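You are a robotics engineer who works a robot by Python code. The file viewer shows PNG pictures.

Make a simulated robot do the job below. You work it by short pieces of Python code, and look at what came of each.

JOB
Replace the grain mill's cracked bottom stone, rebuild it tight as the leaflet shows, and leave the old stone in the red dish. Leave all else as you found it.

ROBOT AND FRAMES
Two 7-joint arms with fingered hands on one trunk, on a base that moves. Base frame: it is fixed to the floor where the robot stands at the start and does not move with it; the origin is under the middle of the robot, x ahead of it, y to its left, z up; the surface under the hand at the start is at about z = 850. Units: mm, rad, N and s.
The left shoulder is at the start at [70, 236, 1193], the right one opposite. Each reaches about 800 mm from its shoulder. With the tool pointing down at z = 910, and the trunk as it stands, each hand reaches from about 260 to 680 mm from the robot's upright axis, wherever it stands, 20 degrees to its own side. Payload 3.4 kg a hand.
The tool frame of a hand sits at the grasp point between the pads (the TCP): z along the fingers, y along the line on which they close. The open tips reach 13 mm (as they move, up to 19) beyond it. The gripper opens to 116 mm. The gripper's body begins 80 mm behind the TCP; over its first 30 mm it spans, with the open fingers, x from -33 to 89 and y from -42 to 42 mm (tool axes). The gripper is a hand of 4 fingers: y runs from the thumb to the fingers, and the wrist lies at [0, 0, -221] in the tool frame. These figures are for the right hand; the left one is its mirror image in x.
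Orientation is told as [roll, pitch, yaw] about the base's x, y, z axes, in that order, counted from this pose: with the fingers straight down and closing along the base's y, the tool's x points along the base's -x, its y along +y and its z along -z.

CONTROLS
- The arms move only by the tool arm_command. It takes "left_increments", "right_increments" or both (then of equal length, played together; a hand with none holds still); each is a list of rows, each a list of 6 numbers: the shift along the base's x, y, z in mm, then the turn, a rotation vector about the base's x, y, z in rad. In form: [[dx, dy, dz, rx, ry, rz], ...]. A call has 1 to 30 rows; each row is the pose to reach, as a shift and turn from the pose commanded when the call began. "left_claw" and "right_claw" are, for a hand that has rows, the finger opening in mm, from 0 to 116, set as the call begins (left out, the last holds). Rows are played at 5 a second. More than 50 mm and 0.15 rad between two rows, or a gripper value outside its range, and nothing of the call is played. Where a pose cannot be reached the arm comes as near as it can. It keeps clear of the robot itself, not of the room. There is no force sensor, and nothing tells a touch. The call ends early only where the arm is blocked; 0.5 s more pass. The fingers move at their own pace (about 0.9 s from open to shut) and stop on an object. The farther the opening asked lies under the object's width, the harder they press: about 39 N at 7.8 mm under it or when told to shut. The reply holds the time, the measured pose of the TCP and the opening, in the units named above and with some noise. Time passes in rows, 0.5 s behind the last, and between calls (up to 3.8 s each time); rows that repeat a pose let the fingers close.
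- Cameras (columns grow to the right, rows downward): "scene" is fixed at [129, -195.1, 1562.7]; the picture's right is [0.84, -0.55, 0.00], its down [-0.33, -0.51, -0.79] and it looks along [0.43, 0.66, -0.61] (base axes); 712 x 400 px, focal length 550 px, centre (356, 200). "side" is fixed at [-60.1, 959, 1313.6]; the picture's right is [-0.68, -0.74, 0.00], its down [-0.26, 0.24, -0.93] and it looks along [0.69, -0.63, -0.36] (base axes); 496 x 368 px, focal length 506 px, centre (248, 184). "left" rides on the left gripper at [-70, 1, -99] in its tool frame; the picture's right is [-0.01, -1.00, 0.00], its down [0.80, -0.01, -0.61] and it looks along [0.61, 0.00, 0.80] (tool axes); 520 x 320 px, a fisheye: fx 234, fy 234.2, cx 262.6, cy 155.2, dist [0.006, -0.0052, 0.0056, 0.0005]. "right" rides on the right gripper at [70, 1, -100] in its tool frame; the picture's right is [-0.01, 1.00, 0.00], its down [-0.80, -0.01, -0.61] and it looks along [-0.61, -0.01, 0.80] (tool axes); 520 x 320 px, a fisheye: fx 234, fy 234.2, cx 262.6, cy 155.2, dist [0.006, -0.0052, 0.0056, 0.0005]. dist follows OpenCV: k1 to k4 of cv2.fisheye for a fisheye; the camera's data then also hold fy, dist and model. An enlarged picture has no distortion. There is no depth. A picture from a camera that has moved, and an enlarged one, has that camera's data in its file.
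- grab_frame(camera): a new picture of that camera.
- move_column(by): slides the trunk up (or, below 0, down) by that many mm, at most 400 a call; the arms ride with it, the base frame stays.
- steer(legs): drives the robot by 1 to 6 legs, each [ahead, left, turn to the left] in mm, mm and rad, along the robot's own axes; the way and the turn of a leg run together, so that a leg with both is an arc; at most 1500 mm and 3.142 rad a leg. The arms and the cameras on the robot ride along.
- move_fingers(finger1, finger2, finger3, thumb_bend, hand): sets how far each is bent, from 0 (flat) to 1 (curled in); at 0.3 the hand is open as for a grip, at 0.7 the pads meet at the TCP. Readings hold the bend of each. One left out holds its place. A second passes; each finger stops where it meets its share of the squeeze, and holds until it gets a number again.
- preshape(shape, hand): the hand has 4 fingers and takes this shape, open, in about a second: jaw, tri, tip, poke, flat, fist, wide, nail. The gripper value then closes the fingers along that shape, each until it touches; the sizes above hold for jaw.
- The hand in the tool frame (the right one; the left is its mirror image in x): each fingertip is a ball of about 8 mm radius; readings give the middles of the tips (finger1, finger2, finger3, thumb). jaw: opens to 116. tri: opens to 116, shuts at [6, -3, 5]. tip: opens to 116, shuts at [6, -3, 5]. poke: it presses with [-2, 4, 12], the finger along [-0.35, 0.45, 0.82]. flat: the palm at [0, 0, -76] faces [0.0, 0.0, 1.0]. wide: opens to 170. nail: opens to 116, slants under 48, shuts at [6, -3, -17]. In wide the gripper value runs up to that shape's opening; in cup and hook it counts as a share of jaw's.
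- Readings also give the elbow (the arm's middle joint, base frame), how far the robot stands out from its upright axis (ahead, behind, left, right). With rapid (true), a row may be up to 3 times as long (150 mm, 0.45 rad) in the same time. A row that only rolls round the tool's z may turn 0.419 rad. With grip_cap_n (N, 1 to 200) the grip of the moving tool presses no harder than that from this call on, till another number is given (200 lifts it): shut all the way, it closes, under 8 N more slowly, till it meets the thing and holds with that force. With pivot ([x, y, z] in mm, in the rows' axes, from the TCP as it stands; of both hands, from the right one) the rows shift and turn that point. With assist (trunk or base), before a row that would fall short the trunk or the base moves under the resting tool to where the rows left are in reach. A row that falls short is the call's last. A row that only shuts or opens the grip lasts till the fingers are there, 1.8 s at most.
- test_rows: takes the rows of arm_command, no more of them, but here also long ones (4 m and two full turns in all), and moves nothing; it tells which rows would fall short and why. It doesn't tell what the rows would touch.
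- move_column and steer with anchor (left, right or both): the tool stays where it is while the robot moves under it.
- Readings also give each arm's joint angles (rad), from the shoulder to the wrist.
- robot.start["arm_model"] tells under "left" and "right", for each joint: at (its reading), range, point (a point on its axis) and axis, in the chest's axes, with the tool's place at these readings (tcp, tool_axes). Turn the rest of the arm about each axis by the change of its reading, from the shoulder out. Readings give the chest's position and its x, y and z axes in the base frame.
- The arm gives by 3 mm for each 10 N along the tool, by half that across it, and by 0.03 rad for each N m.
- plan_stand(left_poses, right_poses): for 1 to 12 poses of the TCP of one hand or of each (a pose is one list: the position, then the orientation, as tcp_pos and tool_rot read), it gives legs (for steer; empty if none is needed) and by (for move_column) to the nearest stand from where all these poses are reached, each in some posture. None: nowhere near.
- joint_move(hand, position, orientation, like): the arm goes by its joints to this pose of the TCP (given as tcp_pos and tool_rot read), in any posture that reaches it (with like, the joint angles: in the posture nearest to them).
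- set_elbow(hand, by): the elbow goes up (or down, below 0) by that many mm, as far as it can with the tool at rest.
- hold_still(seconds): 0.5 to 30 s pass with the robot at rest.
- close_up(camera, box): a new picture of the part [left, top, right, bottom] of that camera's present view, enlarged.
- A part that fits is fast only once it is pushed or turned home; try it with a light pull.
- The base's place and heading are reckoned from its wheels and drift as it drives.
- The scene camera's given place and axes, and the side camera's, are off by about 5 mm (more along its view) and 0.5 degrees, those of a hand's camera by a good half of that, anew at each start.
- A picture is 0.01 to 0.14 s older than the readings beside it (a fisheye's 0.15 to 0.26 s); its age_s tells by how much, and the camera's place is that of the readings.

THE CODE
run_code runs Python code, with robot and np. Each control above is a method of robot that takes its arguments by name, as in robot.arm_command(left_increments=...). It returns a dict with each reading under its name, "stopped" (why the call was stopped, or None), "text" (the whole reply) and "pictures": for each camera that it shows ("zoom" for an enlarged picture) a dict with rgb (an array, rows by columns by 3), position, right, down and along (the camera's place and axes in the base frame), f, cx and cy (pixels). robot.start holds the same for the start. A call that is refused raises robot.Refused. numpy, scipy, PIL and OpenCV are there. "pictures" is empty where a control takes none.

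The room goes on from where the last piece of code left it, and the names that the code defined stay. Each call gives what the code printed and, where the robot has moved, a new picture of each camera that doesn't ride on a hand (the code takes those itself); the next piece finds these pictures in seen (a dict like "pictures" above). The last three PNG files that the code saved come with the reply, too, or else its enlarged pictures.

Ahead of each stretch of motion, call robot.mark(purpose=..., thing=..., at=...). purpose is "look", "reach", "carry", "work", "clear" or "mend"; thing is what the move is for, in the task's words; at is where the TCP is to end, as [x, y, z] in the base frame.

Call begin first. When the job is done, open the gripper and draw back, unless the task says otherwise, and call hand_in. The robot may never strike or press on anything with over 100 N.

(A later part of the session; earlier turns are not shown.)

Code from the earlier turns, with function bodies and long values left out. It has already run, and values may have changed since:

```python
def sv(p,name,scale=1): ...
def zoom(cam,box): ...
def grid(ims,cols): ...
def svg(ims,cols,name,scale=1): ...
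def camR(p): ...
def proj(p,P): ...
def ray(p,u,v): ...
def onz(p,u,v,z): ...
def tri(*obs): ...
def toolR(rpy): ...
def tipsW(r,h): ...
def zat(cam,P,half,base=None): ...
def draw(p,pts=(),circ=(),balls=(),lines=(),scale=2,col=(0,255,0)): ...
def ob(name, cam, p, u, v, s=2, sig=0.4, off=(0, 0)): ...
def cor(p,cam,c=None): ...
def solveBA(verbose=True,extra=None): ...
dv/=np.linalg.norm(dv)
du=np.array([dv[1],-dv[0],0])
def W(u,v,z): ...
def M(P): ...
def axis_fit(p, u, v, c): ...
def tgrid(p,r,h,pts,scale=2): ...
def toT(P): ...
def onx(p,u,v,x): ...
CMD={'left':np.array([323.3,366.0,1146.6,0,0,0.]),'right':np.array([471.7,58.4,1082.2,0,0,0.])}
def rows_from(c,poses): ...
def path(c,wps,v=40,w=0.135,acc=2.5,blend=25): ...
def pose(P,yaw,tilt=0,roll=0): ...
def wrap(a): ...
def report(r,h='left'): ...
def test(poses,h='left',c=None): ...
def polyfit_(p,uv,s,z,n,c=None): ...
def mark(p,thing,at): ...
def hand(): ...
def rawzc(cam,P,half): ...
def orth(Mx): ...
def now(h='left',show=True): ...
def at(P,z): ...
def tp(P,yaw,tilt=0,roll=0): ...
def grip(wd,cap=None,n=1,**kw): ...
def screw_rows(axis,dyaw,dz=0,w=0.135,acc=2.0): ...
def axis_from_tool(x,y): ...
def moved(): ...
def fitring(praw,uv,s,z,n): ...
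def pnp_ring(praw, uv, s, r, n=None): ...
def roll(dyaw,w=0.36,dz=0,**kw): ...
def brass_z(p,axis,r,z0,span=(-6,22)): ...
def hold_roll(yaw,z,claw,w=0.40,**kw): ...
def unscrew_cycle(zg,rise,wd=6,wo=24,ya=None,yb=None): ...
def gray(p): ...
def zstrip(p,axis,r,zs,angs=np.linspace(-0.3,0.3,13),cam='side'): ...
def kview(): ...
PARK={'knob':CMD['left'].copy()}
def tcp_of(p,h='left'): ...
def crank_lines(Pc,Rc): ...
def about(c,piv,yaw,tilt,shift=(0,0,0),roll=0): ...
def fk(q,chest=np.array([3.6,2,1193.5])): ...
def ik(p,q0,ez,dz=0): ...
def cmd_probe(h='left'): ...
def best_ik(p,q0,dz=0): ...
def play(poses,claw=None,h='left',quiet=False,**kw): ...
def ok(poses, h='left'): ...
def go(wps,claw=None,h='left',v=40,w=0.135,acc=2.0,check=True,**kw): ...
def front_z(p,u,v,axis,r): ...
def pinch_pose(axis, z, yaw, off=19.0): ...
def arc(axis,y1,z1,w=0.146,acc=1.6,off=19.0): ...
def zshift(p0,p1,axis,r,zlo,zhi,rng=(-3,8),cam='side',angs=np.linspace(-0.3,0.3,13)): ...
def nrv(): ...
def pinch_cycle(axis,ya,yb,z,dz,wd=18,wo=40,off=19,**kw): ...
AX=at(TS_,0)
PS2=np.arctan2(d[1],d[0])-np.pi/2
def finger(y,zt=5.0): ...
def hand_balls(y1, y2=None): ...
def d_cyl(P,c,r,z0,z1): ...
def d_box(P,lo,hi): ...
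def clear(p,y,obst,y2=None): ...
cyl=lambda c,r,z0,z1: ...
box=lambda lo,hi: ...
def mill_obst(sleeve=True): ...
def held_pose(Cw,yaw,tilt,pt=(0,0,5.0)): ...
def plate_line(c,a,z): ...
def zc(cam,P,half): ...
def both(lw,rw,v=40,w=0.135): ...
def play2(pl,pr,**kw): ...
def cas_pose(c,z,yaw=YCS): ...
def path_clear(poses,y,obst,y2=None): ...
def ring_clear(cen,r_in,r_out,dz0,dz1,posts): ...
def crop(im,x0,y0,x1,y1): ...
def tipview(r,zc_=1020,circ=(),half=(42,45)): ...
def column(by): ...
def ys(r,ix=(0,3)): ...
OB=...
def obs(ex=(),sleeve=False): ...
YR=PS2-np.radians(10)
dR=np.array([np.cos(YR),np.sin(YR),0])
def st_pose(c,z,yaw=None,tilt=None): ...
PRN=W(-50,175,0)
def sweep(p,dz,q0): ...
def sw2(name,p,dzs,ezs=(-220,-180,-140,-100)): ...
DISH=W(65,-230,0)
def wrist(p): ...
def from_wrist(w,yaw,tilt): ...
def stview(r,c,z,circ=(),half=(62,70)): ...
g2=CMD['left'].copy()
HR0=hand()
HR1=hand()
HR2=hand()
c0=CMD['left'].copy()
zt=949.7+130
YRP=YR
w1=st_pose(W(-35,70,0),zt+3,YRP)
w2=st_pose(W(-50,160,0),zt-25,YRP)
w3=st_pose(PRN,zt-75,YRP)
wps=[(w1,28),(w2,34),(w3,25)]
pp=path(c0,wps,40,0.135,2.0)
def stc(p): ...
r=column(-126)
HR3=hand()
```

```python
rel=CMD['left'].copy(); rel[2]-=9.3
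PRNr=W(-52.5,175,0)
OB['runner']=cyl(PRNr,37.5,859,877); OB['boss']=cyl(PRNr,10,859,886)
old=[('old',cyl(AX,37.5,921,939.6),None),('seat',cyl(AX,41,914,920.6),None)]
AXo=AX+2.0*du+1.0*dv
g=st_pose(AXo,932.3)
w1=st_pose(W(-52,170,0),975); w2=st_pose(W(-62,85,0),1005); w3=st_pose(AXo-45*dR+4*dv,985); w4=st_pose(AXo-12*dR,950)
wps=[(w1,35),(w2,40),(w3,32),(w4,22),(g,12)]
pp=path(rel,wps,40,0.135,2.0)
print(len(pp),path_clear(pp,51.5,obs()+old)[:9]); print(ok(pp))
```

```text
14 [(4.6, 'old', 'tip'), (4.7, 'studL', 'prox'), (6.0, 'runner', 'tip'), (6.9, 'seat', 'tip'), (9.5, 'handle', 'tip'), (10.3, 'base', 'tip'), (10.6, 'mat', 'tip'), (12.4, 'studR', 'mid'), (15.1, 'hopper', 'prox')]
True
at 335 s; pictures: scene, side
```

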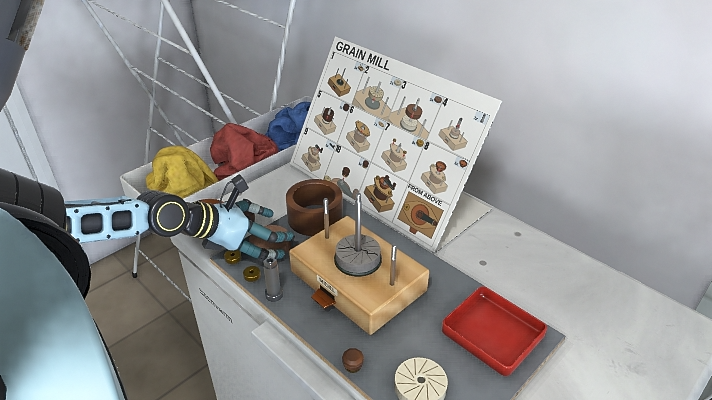

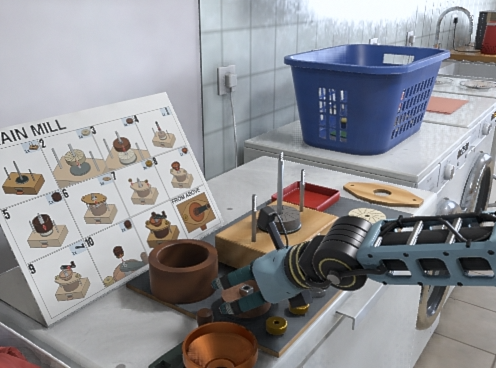

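```python
r=go([(rel,6)]); PARK['runner']=CMD['left'].copy()
YO=PS2-np.radians(7.5); dO=np.array([np.cos(YO),np.sin(YO),0])
g=st_pose(AXo,932.3,YO)
w3=st_pose(AXo-48*dO,987,YO); w4=st_pose(AXo-14*dO,952,YO)
wps=[(w1,35),(w2,40),(w3,32),(w4,20),(g,11)]
c0=CMD['left'].copy(); pp=[c0,c0,c0]+path(c0,wps,40,0.135,2.0)
print(len(pp),path_clear(pp,51,obs()+old)[:5]); assert ok(pp)
mark('reach','cracked bottom stone',g)
r=play(pp,claw=86)
P,T=stview(r,AX,945,[(at(AX,939.6),37.5)])
h=hand(); a=draw(cor(h,'left'),balls=[(t,8) for t in T],circ=[(at(AX,939.6),37.5)],scale=3); sv({'rgb':a},'c.png'); now(); print(r['left_elbow'])
```

```text
t 336.1 M [-46.  173.9 888.5] yaw 0.022 err [-2.6 -0.4  0.7] [ 0.003 -0.    -0.002] w 62.6 stop None
   j [-0.782, 0.908, 0.386, 1.702, 1.405, -0.239, 1.117] tips [[-19.1, 37.9, 4.6], [18.6, 41.2, 5.2], [19.2, -40.1, 5.2], [-19.8, -38.4, 4.5]]
18 [(2.4, 'mat', 'tip'), (4.2, 'old', 'tip'), (5.1, 'runner', 'tip'), (6.1, 'studL', 'prox'), (6.6, 'seat', 'tip')]
t 342.7 M [  3.2  -2.4 949.7] yaw 0.065 err [-2.9 -2.  -1. ] [0.004 0.001 0.001] w 84.5 stop None
   j [-0.305, 0.585, 0.11, 2.053, 0.314, -0.801, 1.911] tips [[-18.7, 50.4, 4.9], [18.9, 50.7, 3.5], [19.4, -51.5, 5.3], [-18.6, -50.7, 3.9]]
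[array([ 25.2,  45.2, 962.4]), array([  2.8,  49. , 932.4]), array([-11.2, -52.3, 930.6]), array([  9.4, -54.7, 962.5])] pinch [ -4.2  -1.6 931.5]
now M [  2.   -2.6 950.5] err [-4.  -2.5 -0.3] [0.005 0.002 0.004]
[28.8, 389.2, 1052.3]
at 343 s; pictures: scene, side, a.png, b.png, c.png
```

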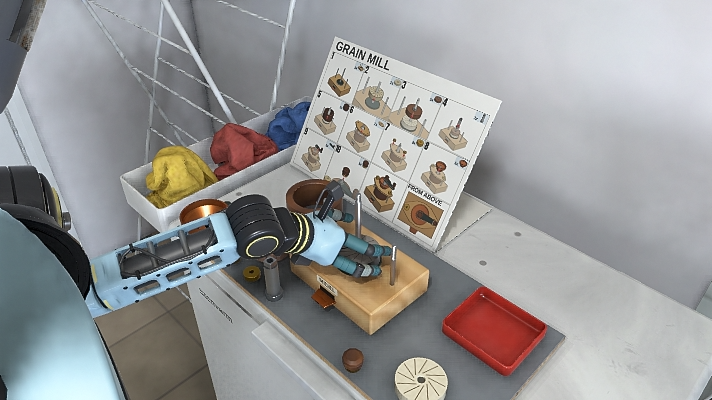

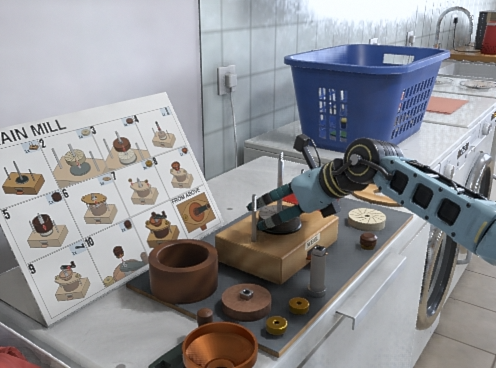

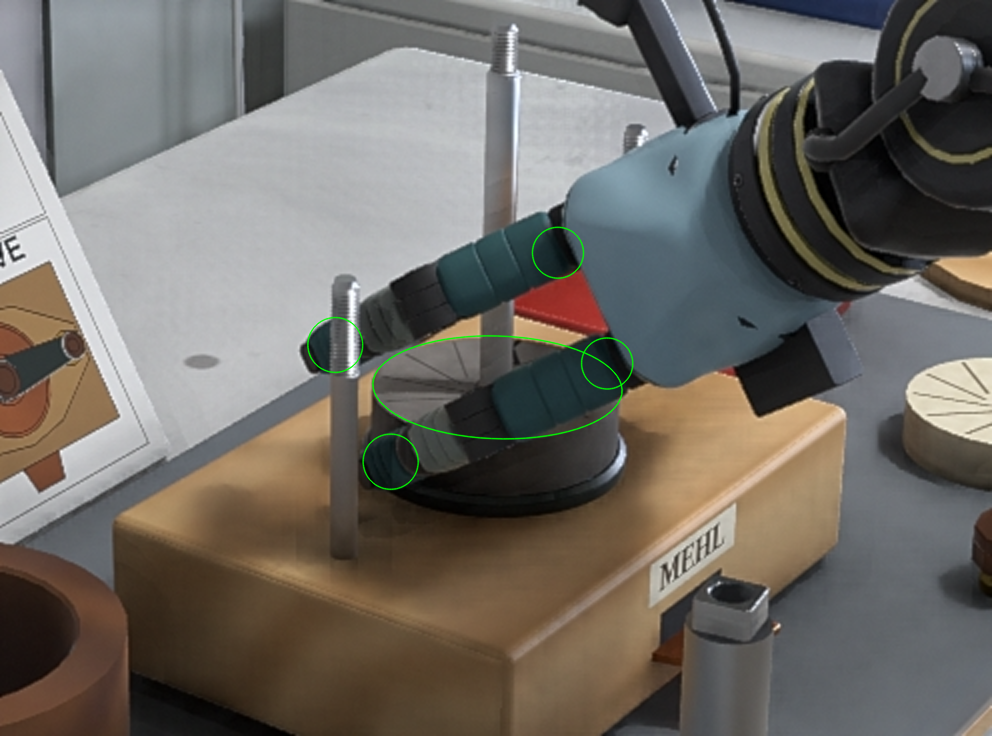

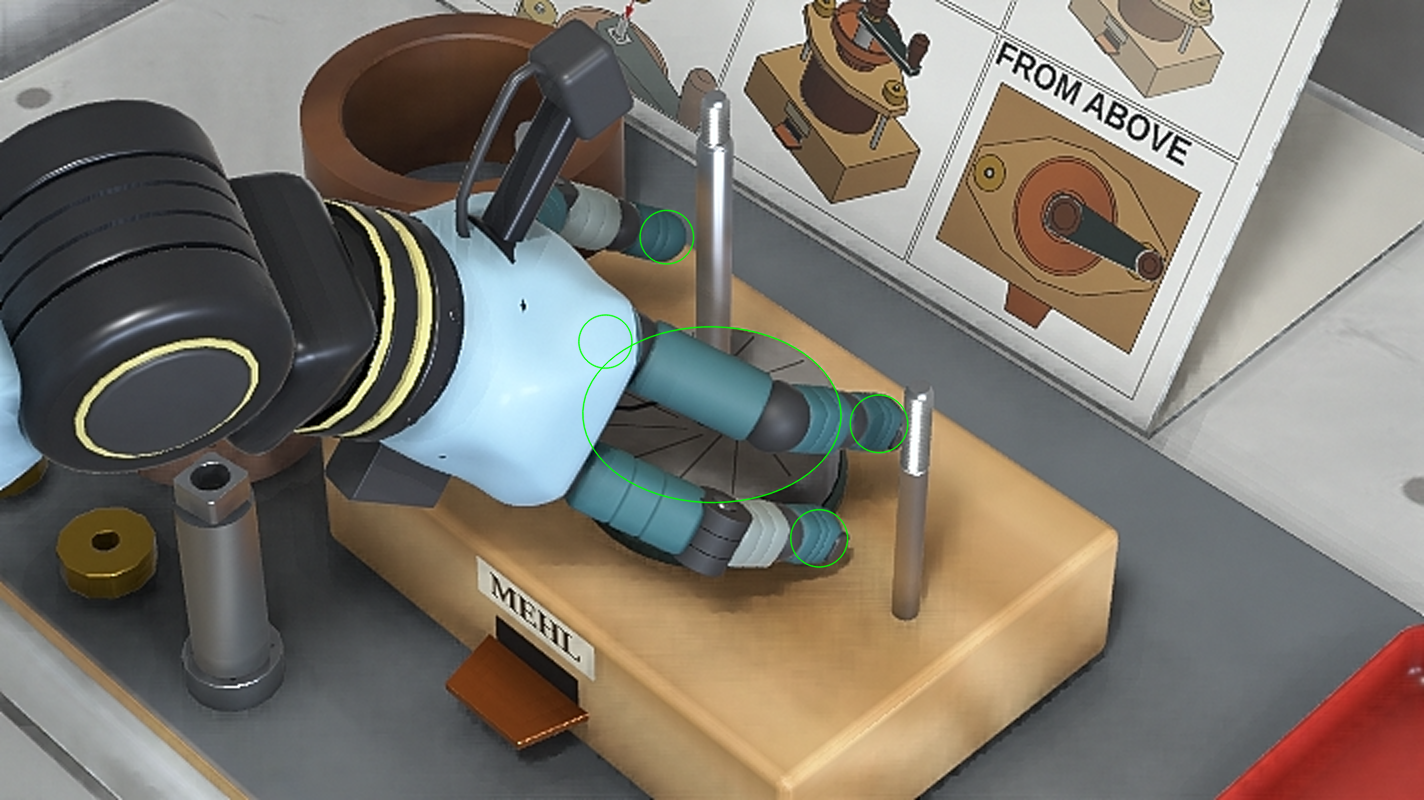

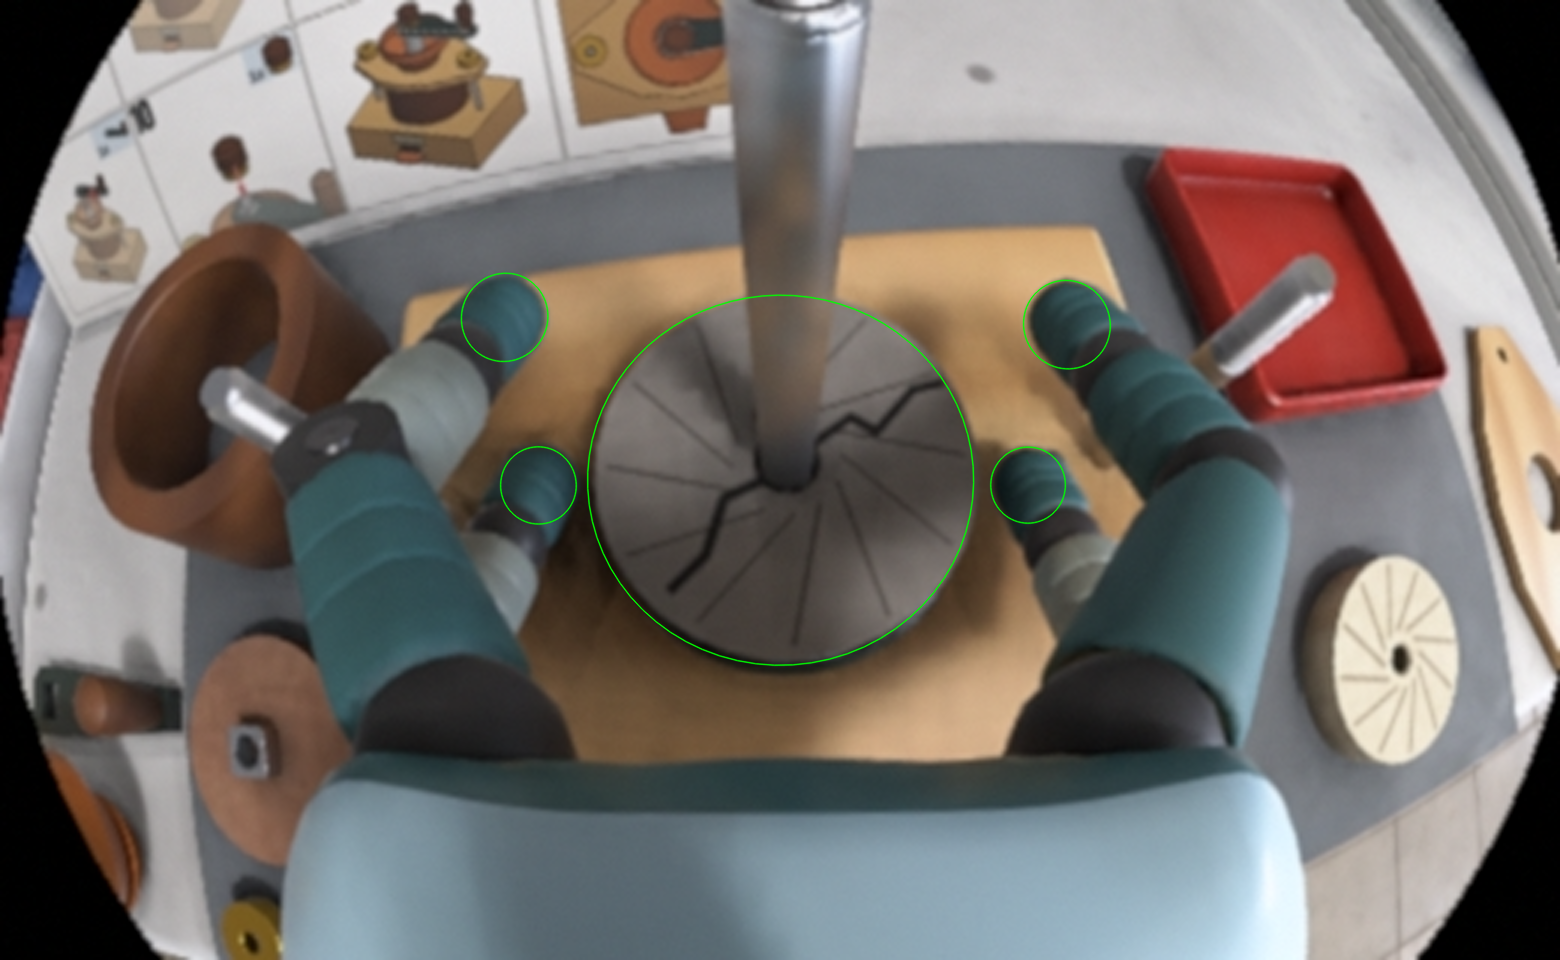

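```python
D1=zc('scene',at(DISH,870),75); D2=zc('side',at(DISH,870),75); D3=zc('left',at(DISH,870),95)
def rect(u0,u1,v0,v1,z): return [W(u0,v0,z),W(u1,v0,z),W(u1,v1,z),W(u0,v1,z),W(u0,v0,z)]
ln=[rect(5,125,-291,-168,880)]
sv({'rgb':draw(D1,lines=ln,scale=2)},'a.png'); sv({'rgb':draw(D2,lines=ln,scale=2)},'b.png'); sv({'rgb':draw(D3,lines=ln,scale=2)},'c.png')
```

```text
at 343 s; pictures: a.png, b.png, c.png
```

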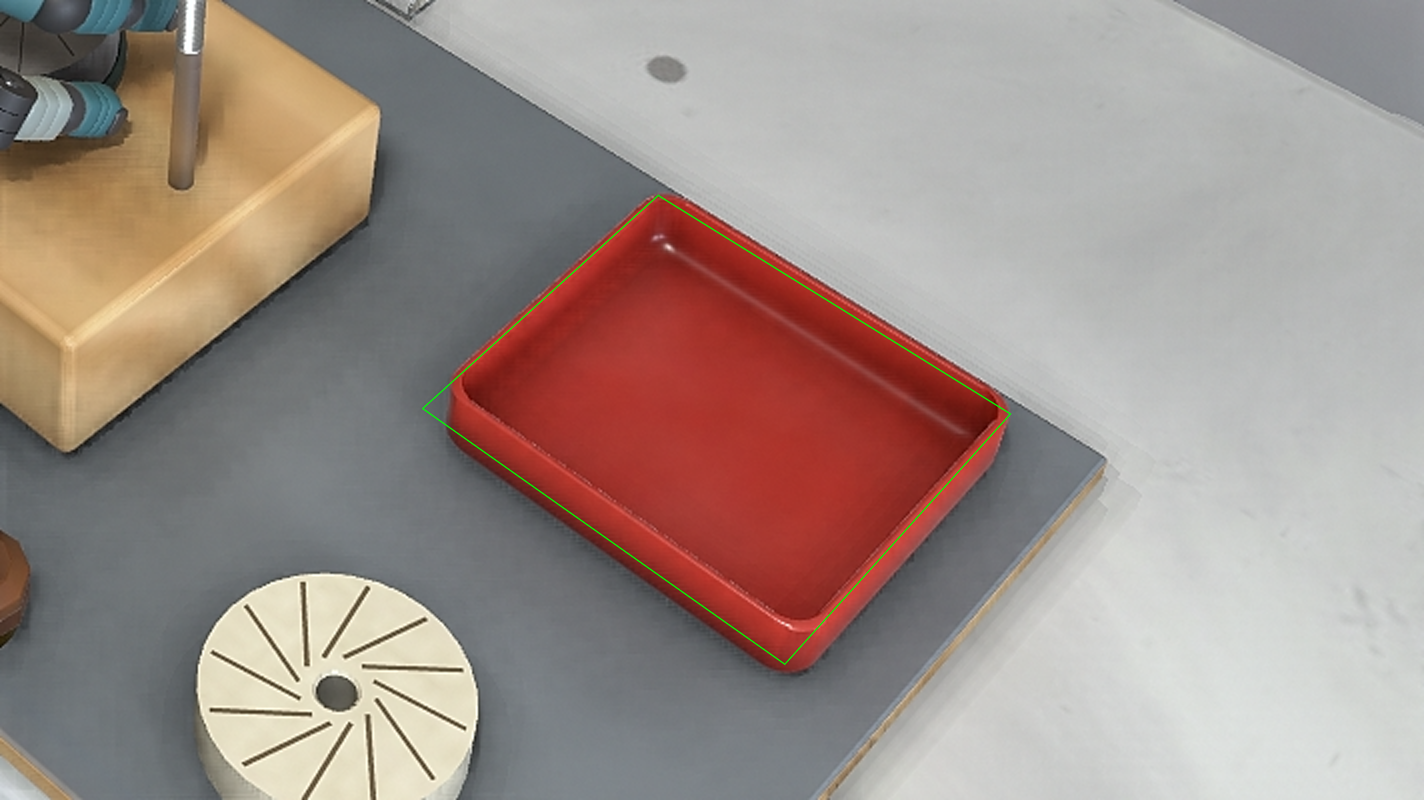

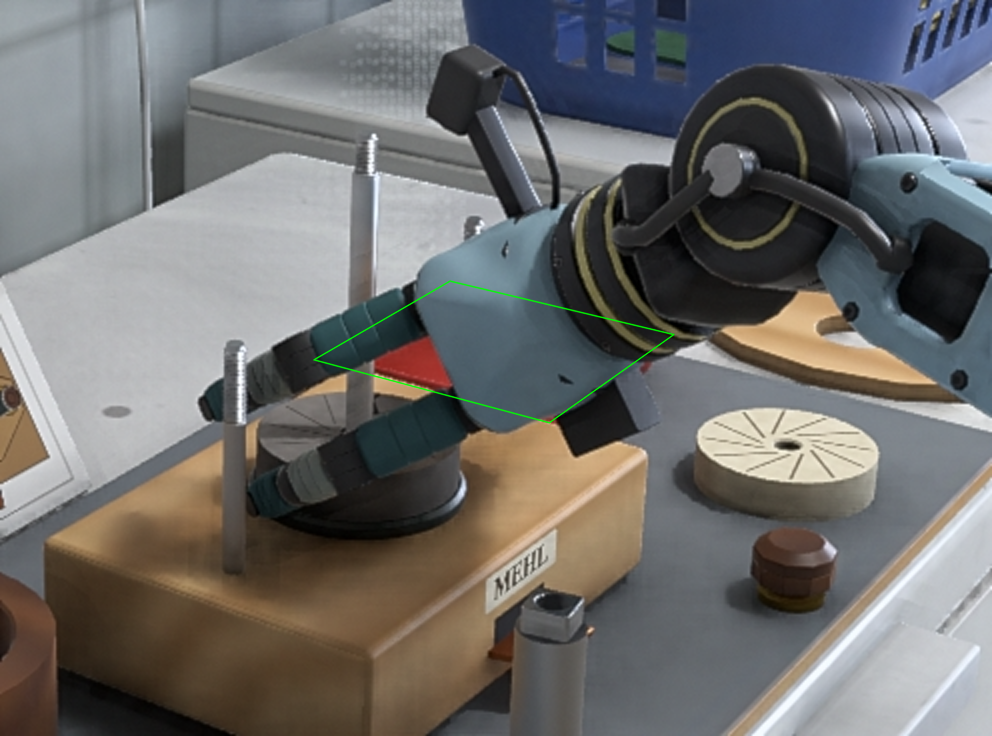

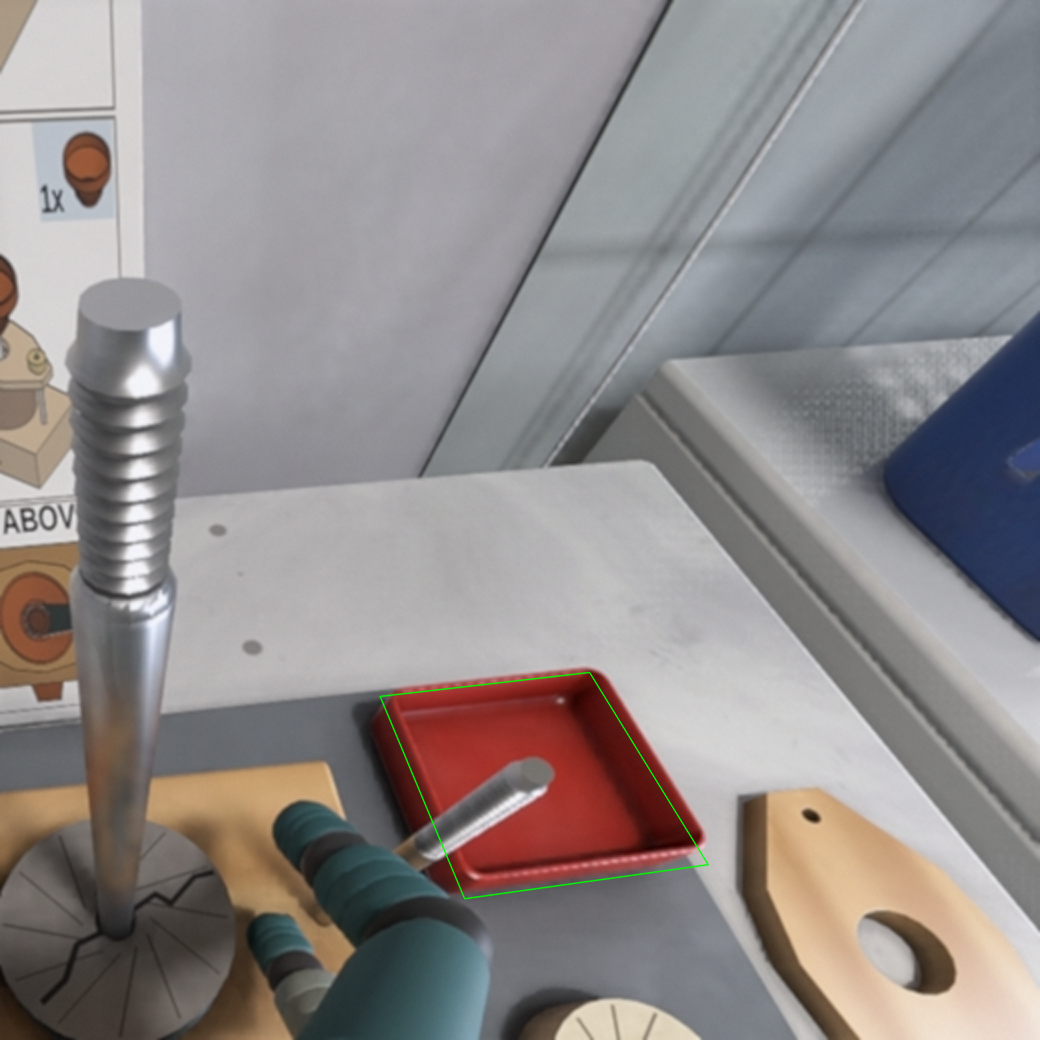

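```python
obsd=[(D1,'u0',(470,402)),(D1,'u0',(790,628)),(D1,'v1',(462,374)),(D1,'v1',(645,203)),(D1,'u1',(682,198)),(D1,'u1',(995,393)),(D1,'v0',(1003,422)),(D1,'v0',(822,622)),
      (D3,'u0',(490,880)),(D3,'u0',(690,849)),(D3,'u1',(400,689)),(D3,'u1',(585,670)),(D3,'v1',(386,708)),(D3,'v1',(462,868)),(D3,'v0',(606,682)),(D3,'v0',(702,825))]
for z in (876,880,884,888):
    out={}
    for p,k,(x,y) in obsd:
        m=M(onz(p,x/2,y/2,z)); out.setdefault(k,[]).append(round(m[0] if k[0]=='u' else m[1],1))
    print(z,out)
# foot of the front wall
for x,y in ((520,497),(740,648)): print(M(onz(D1,x/2,y/2,859)).round(1))
print('new stone hole',M(onz(D1,337/2,691/2,878.4)).round(1), M(onz(D2,788/2,444/2,878.4)).round(1))
```

```text
876 {'u0': [np.float64(19.7), np.float64(18.8), np.float64(13.5), np.float64(15.3)], 'v1': [np.float64(-166.5), np.float64(-165.1), np.float64(-172.3), np.float64(-176.6)], 'u1': [np.float64(133.0), np.float64(132.4), np.float64(132.1), np.float64(130.7)], 'v0': [np.float64(-289.9), np.float64(-289.8), np.float64(-303.3), np.float64(-306.6)]}
880 {'u0': [np.float64(16.7), np.float64(15.9), np.float64(12.3), np.float64(14.0)], 'v1': [np.float64(-168.2), np.float64(-166.9), np.float64(-168.6), np.float64(-172.8)], 'u1': [np.float64(129.4), np.float64(128.8), np.float64(128.5), np.float64(127.0)], 'v0': [np.float64(-290.9), np.float64(-290.8), np.float64(-296.8), np.float64(-300.0)]}
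884 {'u0': [np.float64(13.8), np.float64(12.9), np.float64(11.2), np.float64(12.8)], 'v1': [np.float64(-170.0), np.float64(-168.7), np.float64(-164.9), np.float64(-169.0)], 'u1': [np.float64(125.8), np.float64(125.2), np.float64(124.8), np.float64(123.4)], 'v0': [np.float64(-292.0), np.float64(-291.9), np.float64(-290.4), np.float64(-293.5)]}
888 {'u0': [np.float64(10.8), np.float64(10.0), np.float64(10.0), np.float64(11.6)], 'v1': [np.float64(-171.8), np.float64(-170.5), np.float64(-161.2), np.float64(-165.3)], 'u1': [np.float64(122.2), np.float64(121.6), np.float64(121.1), np.float64(119.8)], 'v0': [np.float64(-293.0), np.float64(-292.9), np.float64(-283.9), np.float64(-287.0)]}
[  14.4 -199.2  859. ]
[  15.8 -273.7  859. ]
new stone hole [ -85.7 -210.2  878.4] [ -85.7 -210.2  878.4]
at 343 s; pictures: none, as the robot has not moved
```

```python
DISH=W(69,-230.5,0)
walls=[('wf',box([11.5,-293.5,859],[14.5,-167.5,884]),None),('wb',box([123.5,-293.5,859],[126.5,-167.5,884]),None),('wl',box([11.5,-170.5,859],[126.5,-167.5,884]),None),('wr',box([11.5,-293.5,859],[126.5,-290.5,884]),None)]
print(finger(42.5),finger(50))
for th in (55,48,42,35):
    for d in (0,-15,-30,-45):
        best=[]
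        for su in range(-10,13,2):
            for sv_ in range(-10,11,2):
                c=W(69+su,-230.5+sv_,0); p=st_pose(c,874,PS2+np.radians(d),np.radians(th))
                cl=clear(p,48.5,walls+obs(['dish','mat']))[0]; st=min(54.5-abs(su),60-abs(sv_))-37.5
                best.append((min(cl[0],st),su,sv_,cl))
        print(th,d,max(best))
NEW=W(-85.7,-210.2,0)
for d in (0,-15,-30,-45):
    print('new',d,clear(st_pose(NEW,869.5,PS2+np.radians(d)),52,obs(['new']))[:4])
```

```text
(array([ 27., -80.]), array([ 53.869, -42.663]), array([42.5,  5. ])) (array([ 27., -80.]), array([ 55.274, -43.715]), array([50.,  5.]))
55 0 (-0.3, 12, 0, (-0.3, 'wl', 'mid'))
55 -15 (0.5, 12, -4, (0.5, 'wl', 'mid'))
55 -30 (2.5, 12, -8, (2.5, 'wr', 'tip'))
55 -45 (-0.1, 6, -10, (-0.1, 'wf', 'mid'))
48 0 (0.3, 12, 0, (0.3, 'wl', 'mid'))
48 -15 (1.4, 12, -4, (1.4, 'wr', 'tip'))
48 -30 (4.5, 12, -6, (4.5, 'wr', 'tip'))
48 -45 (3.6, 8, -2, (3.6, 'wb', 'tip'))
42 0 (0.7, 12, 0, (0.7, 'wl', 'mid'))
42 -15 (1.6, 12, -2, (1.6, 'wl', 'mid'))
42 -30 (4.8, 12, -4, (4.8, 'wl', 'mid'))
42 -45 (5.5, 6, 0, (5.5, 'wf', 'mid'))
35 0 (1.3, 12, 0, (1.3, 'wl', 'mid'))
35 -15 (2.5, 12, -2, (2.5, 'wl', 'mid'))
35 -30 (3.8, 12, -2, (3.8, 'wr', 'tip'))
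35 -45 (4.8, 6, 4, (4.8, 'wb', 'tip'))
new 0 [(2.5, 'mat', 'tip'), (14.7, 'knob', 'prox'), (47.4, 'base', 'mid'), (63.6, 'dish', 'tip')]
new -15 [(2.5, 'mat', 'tip'), (11.9, 'knob', 'prox'), (43.5, 'base', 'prox'), (51.1, 'dish', 'tip')]
new -30 [(2.5, 'mat', 'tip'), (17.4, 'knob', 'prox'), (33.4, 'base', 'prox'), (41.7, 'dish', 'tip')]
new -45 [(2.5, 'mat', 'tip'), (22.5, 'knob', 'prox'), (30.4, 'base', 'prox'), (35.3, 'dish', 'tip')]
at 343 s; pictures: none, as the robot has not moved
```

```python
g2=CMD['left'].copy(); g2[:3]+=1.6*dO+0.5*dv+[0,0,1.2]
r=play([g2]*6,claw=62,grip_cap_n=30)
OLD_GRIP=CMD['left'].copy()
print('half gap',ys(r,(1,2)))
HO0=hand()
assert ys(r,(1,2))<44
mark('carry','cracked bottom stone',st_pose(DISH,874))
r=column(147)
HO1=hand()
sv({'rgb':grid([crop(draw(x,scale=3),400,200,1200,760) for x in (HO0,HO1)],2)},'c.png')
OLD_UP=CMD['left'].copy(); OU=[zc('side',at(AX,1060),50),zc('scene',at(AX,1060),60)]
sv(OU[0],'a.png',2); sv(OU[1],'b.png',2); now()
```

```text
t 344.5 M [  4.5  -2.1 949.9] yaw 0.065 err [-3.2 -2.  -2. ] [0.004 0.001 0.001] w 63.3 stop None
   j [-0.302, 0.585, 0.11, 2.053, 0.314, -0.805, 1.911] tips [[-19.3, 38.6, 4.2], [19.1, 43.7, 3.7], [19.9, -42.3, 3.8], [-19.4, -39.7, 5.3]]
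half gap 43.0
t 347.1 M [   4.8   -1.7 1095.8] yaw 0.065 err [-3.  -1.6 -3.1] [0.004 0.003 0.003] w 63.3 stop None
   j [-0.302, 0.592, 0.108, 2.056, 0.314, -0.806, 1.918] tips [[-19.3, 38.6, 4.2], [19.3, 40.7, 5.5], [19.0, -41.8, 5.0], [-19.4, -39.7, 5.3]]
   chest [2.0, -0.1, 1422.3] travel [-932.0, 8.0]
now M [   3.8   -2.8 1097.1] err [-3.7 -2.9 -1.9] [0.005 0.001 0.004]
at 347 s; pictures: scene, side, c.png, a.png, b.png
```

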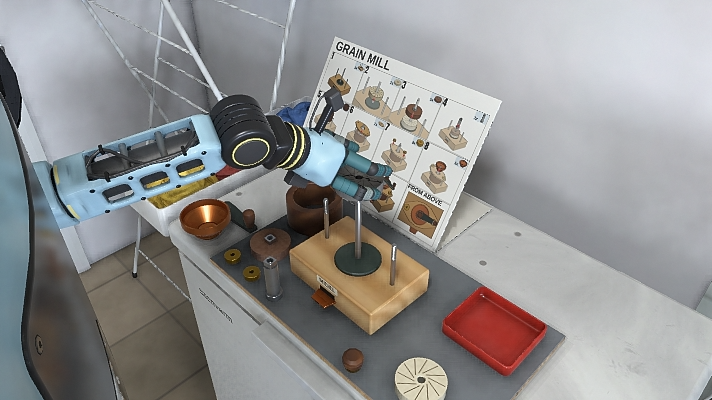

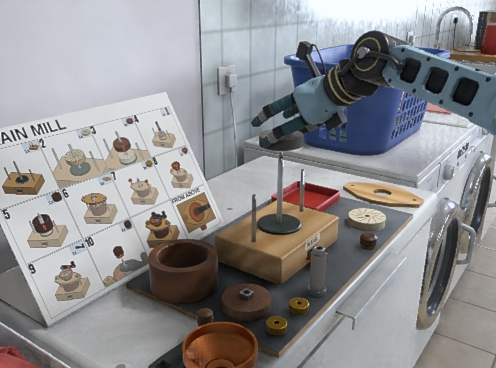

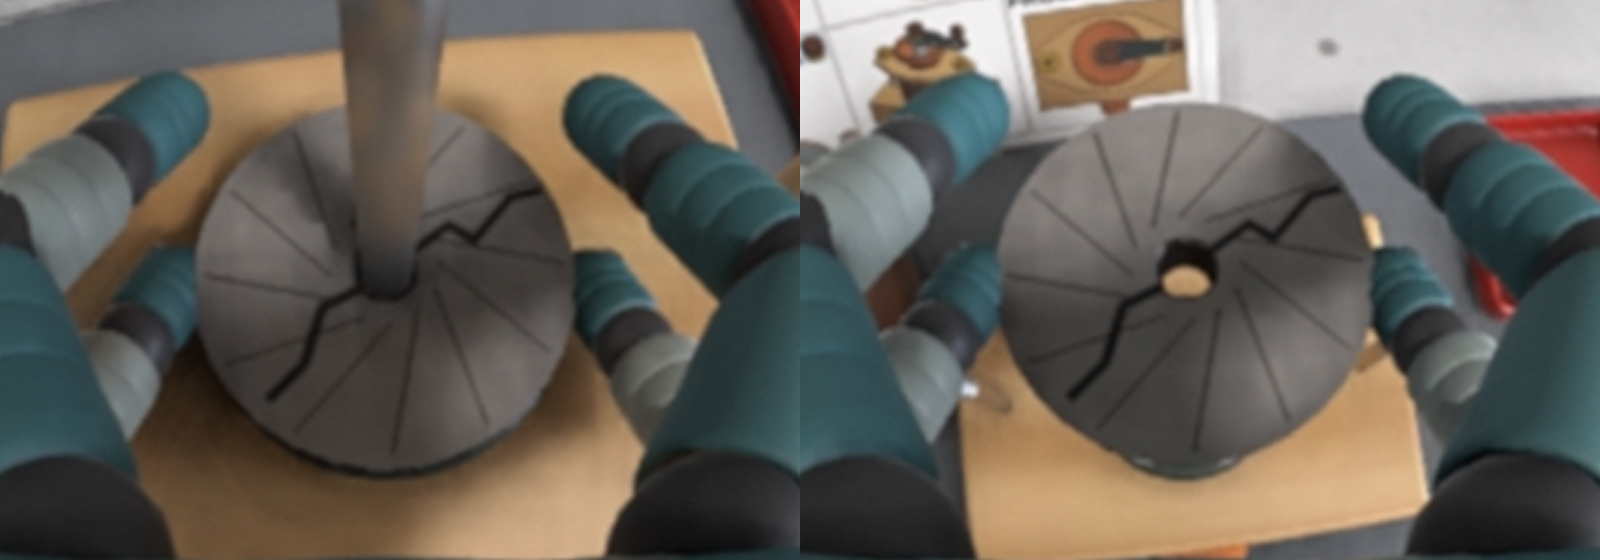

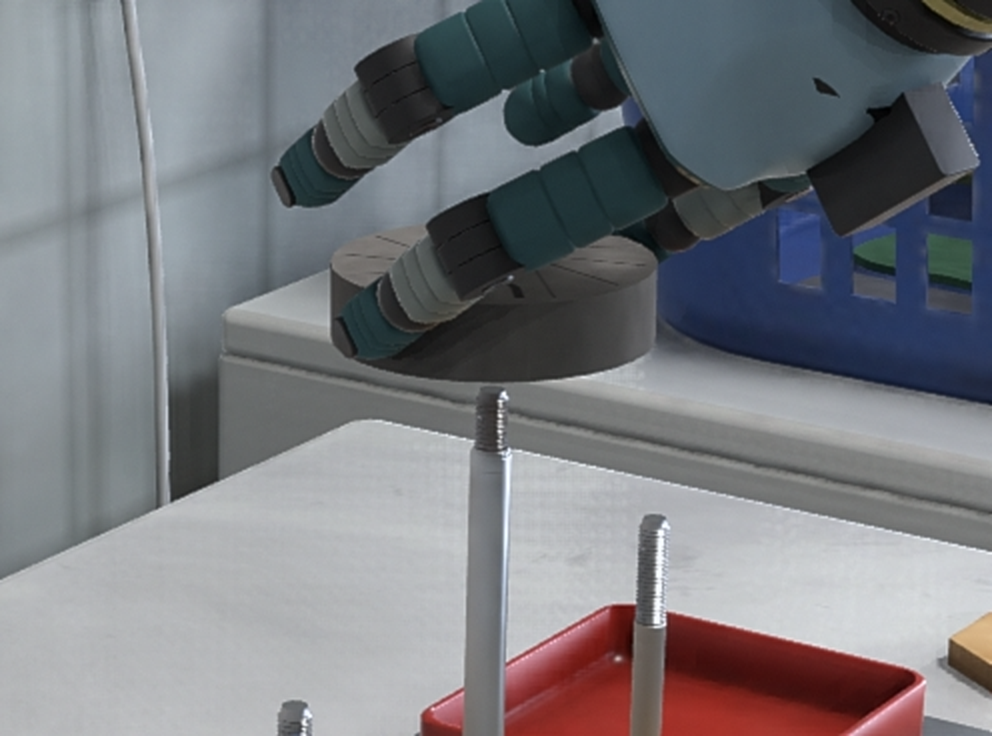

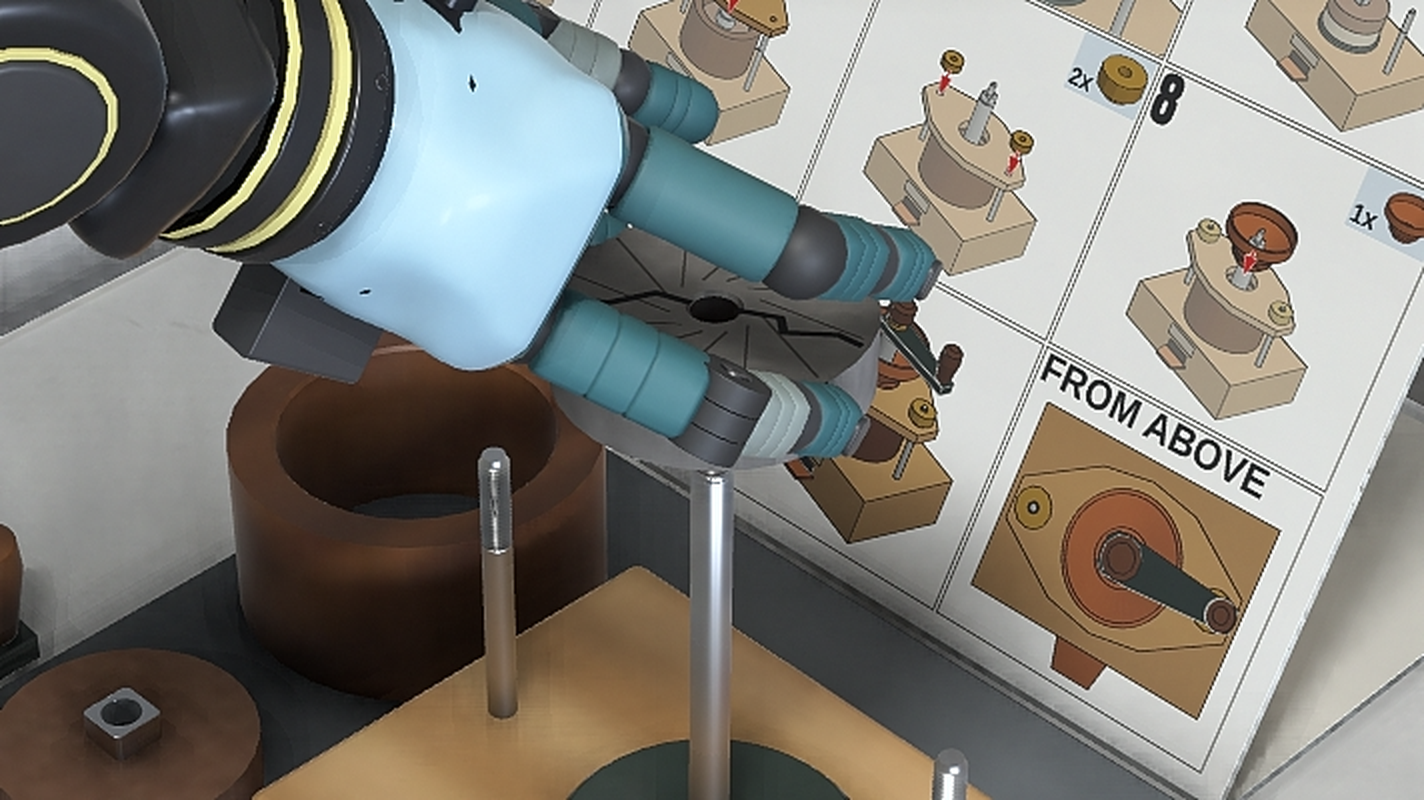

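```python
YD=PS2-np.radians(34); TD=np.radians(49)
PD=W(69+10+2.5,-230.5-4+1,0)
zt=1080.5
w1=st_pose(W(12,-70,0),zt+4,YO-0.12); w2=st_pose(W(62,-200,0),zt-8,YD+0.05,TD+0.02); w3=st_pose(PD,zt-22,YD,TD)
wps=[(w1,28),(w2,38),(w3,22)]
pp=path(CMD['left'],wps,40,0.1,2.0)
print([M(stc(p)).round(0).tolist() for p in pp]); assert ok(pp)
dn=[w3-[0,0,k,0,0,0] for k in range(0,186,15)]
print(path_clear(pp+dn,42,obs(['dish'])+walls,39)[:6])
r=play(pp); assert 40<ys(r,(1,2))<44
print(r['left_elbow'])
r=column(-160)
P,T=stview(r,PD,885,[(at(W(79,-234.5,0),862),37.5)],half=(80,80))
HO2=hand(); sv({'rgb':draw(cor(HO2,'left'),lines=[rect(13,125,-292,-169,884)],scale=3)},'c.png'); now()
```

```text
[[2.0, -6.0, 1081.0], [5.0, -23.0, 1082.0], [9.0, -49.0, 1083.0], [16.0, -76.0, 1083.0], [26.0, -107.0, 1081.0], [39.0, -140.0, 1078.0], [51.0, -172.0, 1075.0], [63.0, -199.0, 1071.0], [73.0, -218.0, 1065.0], [79.0, -230.0, 1060.0], [82.0, -234.0, 1058.0]]
[(8.5, 'wl', 'mid'), (11.5, 'mat', 'tip'), (11.6, 'wb', 'tip'), (14.8, 'wf', 'mid'), (16.6, 'wr', 'tip'), (24.4, 'spindle', 'tip')]
t 349.9 M [  84.5 -239.8 1075.4] yaw -0.397 err [-3.7 -2.1 -0.7] [0.008 0.    0.005] w 63.1 stop None
   j [0.422, 0.349, -0.449, 1.485, 0.478, -0.876, 1.567] tips [[-19.3, 38.6, 4.2], [19.3, 41.0, 4.7], [18.7, -40.9, 6.1], [-19.4, -39.7, 5.3]]
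[199.0, 317.7, 1196.8]
t 352.4 M [  84.7 -239.6  914.9] yaw -0.397 err [-3.6 -1.9 -1.2] [ 0.005 -0.003  0.004] w 63.1 stop None
   j [0.429, 0.36, -0.466, 1.478, 0.483, -0.864, 1.581] tips [[-19.3, 38.6, 4.2], [19.3, 41.0, 4.7], [18.7, -40.9, 6.1], [-19.4, -39.7, 5.3]]
   chest [2.5, -1.3, 1266.2] travel [-772.0, 168.0]
[array([ 119.7, -217. ,  927. ]), array([ 100.7, -200.7,  897.5]), array([  55.1, -268.7,  896.5]), array([  75.7, -281.8,  925.8])] pinch [  77.9 -234.7  897. ]
now M [  83.9 -239.5  913.4] err [-4.4 -2.  -2.7] [ 0.006 -0.003  0.004]
at 352 s; pictures: scene, side, a.png, b.png, c.png
```

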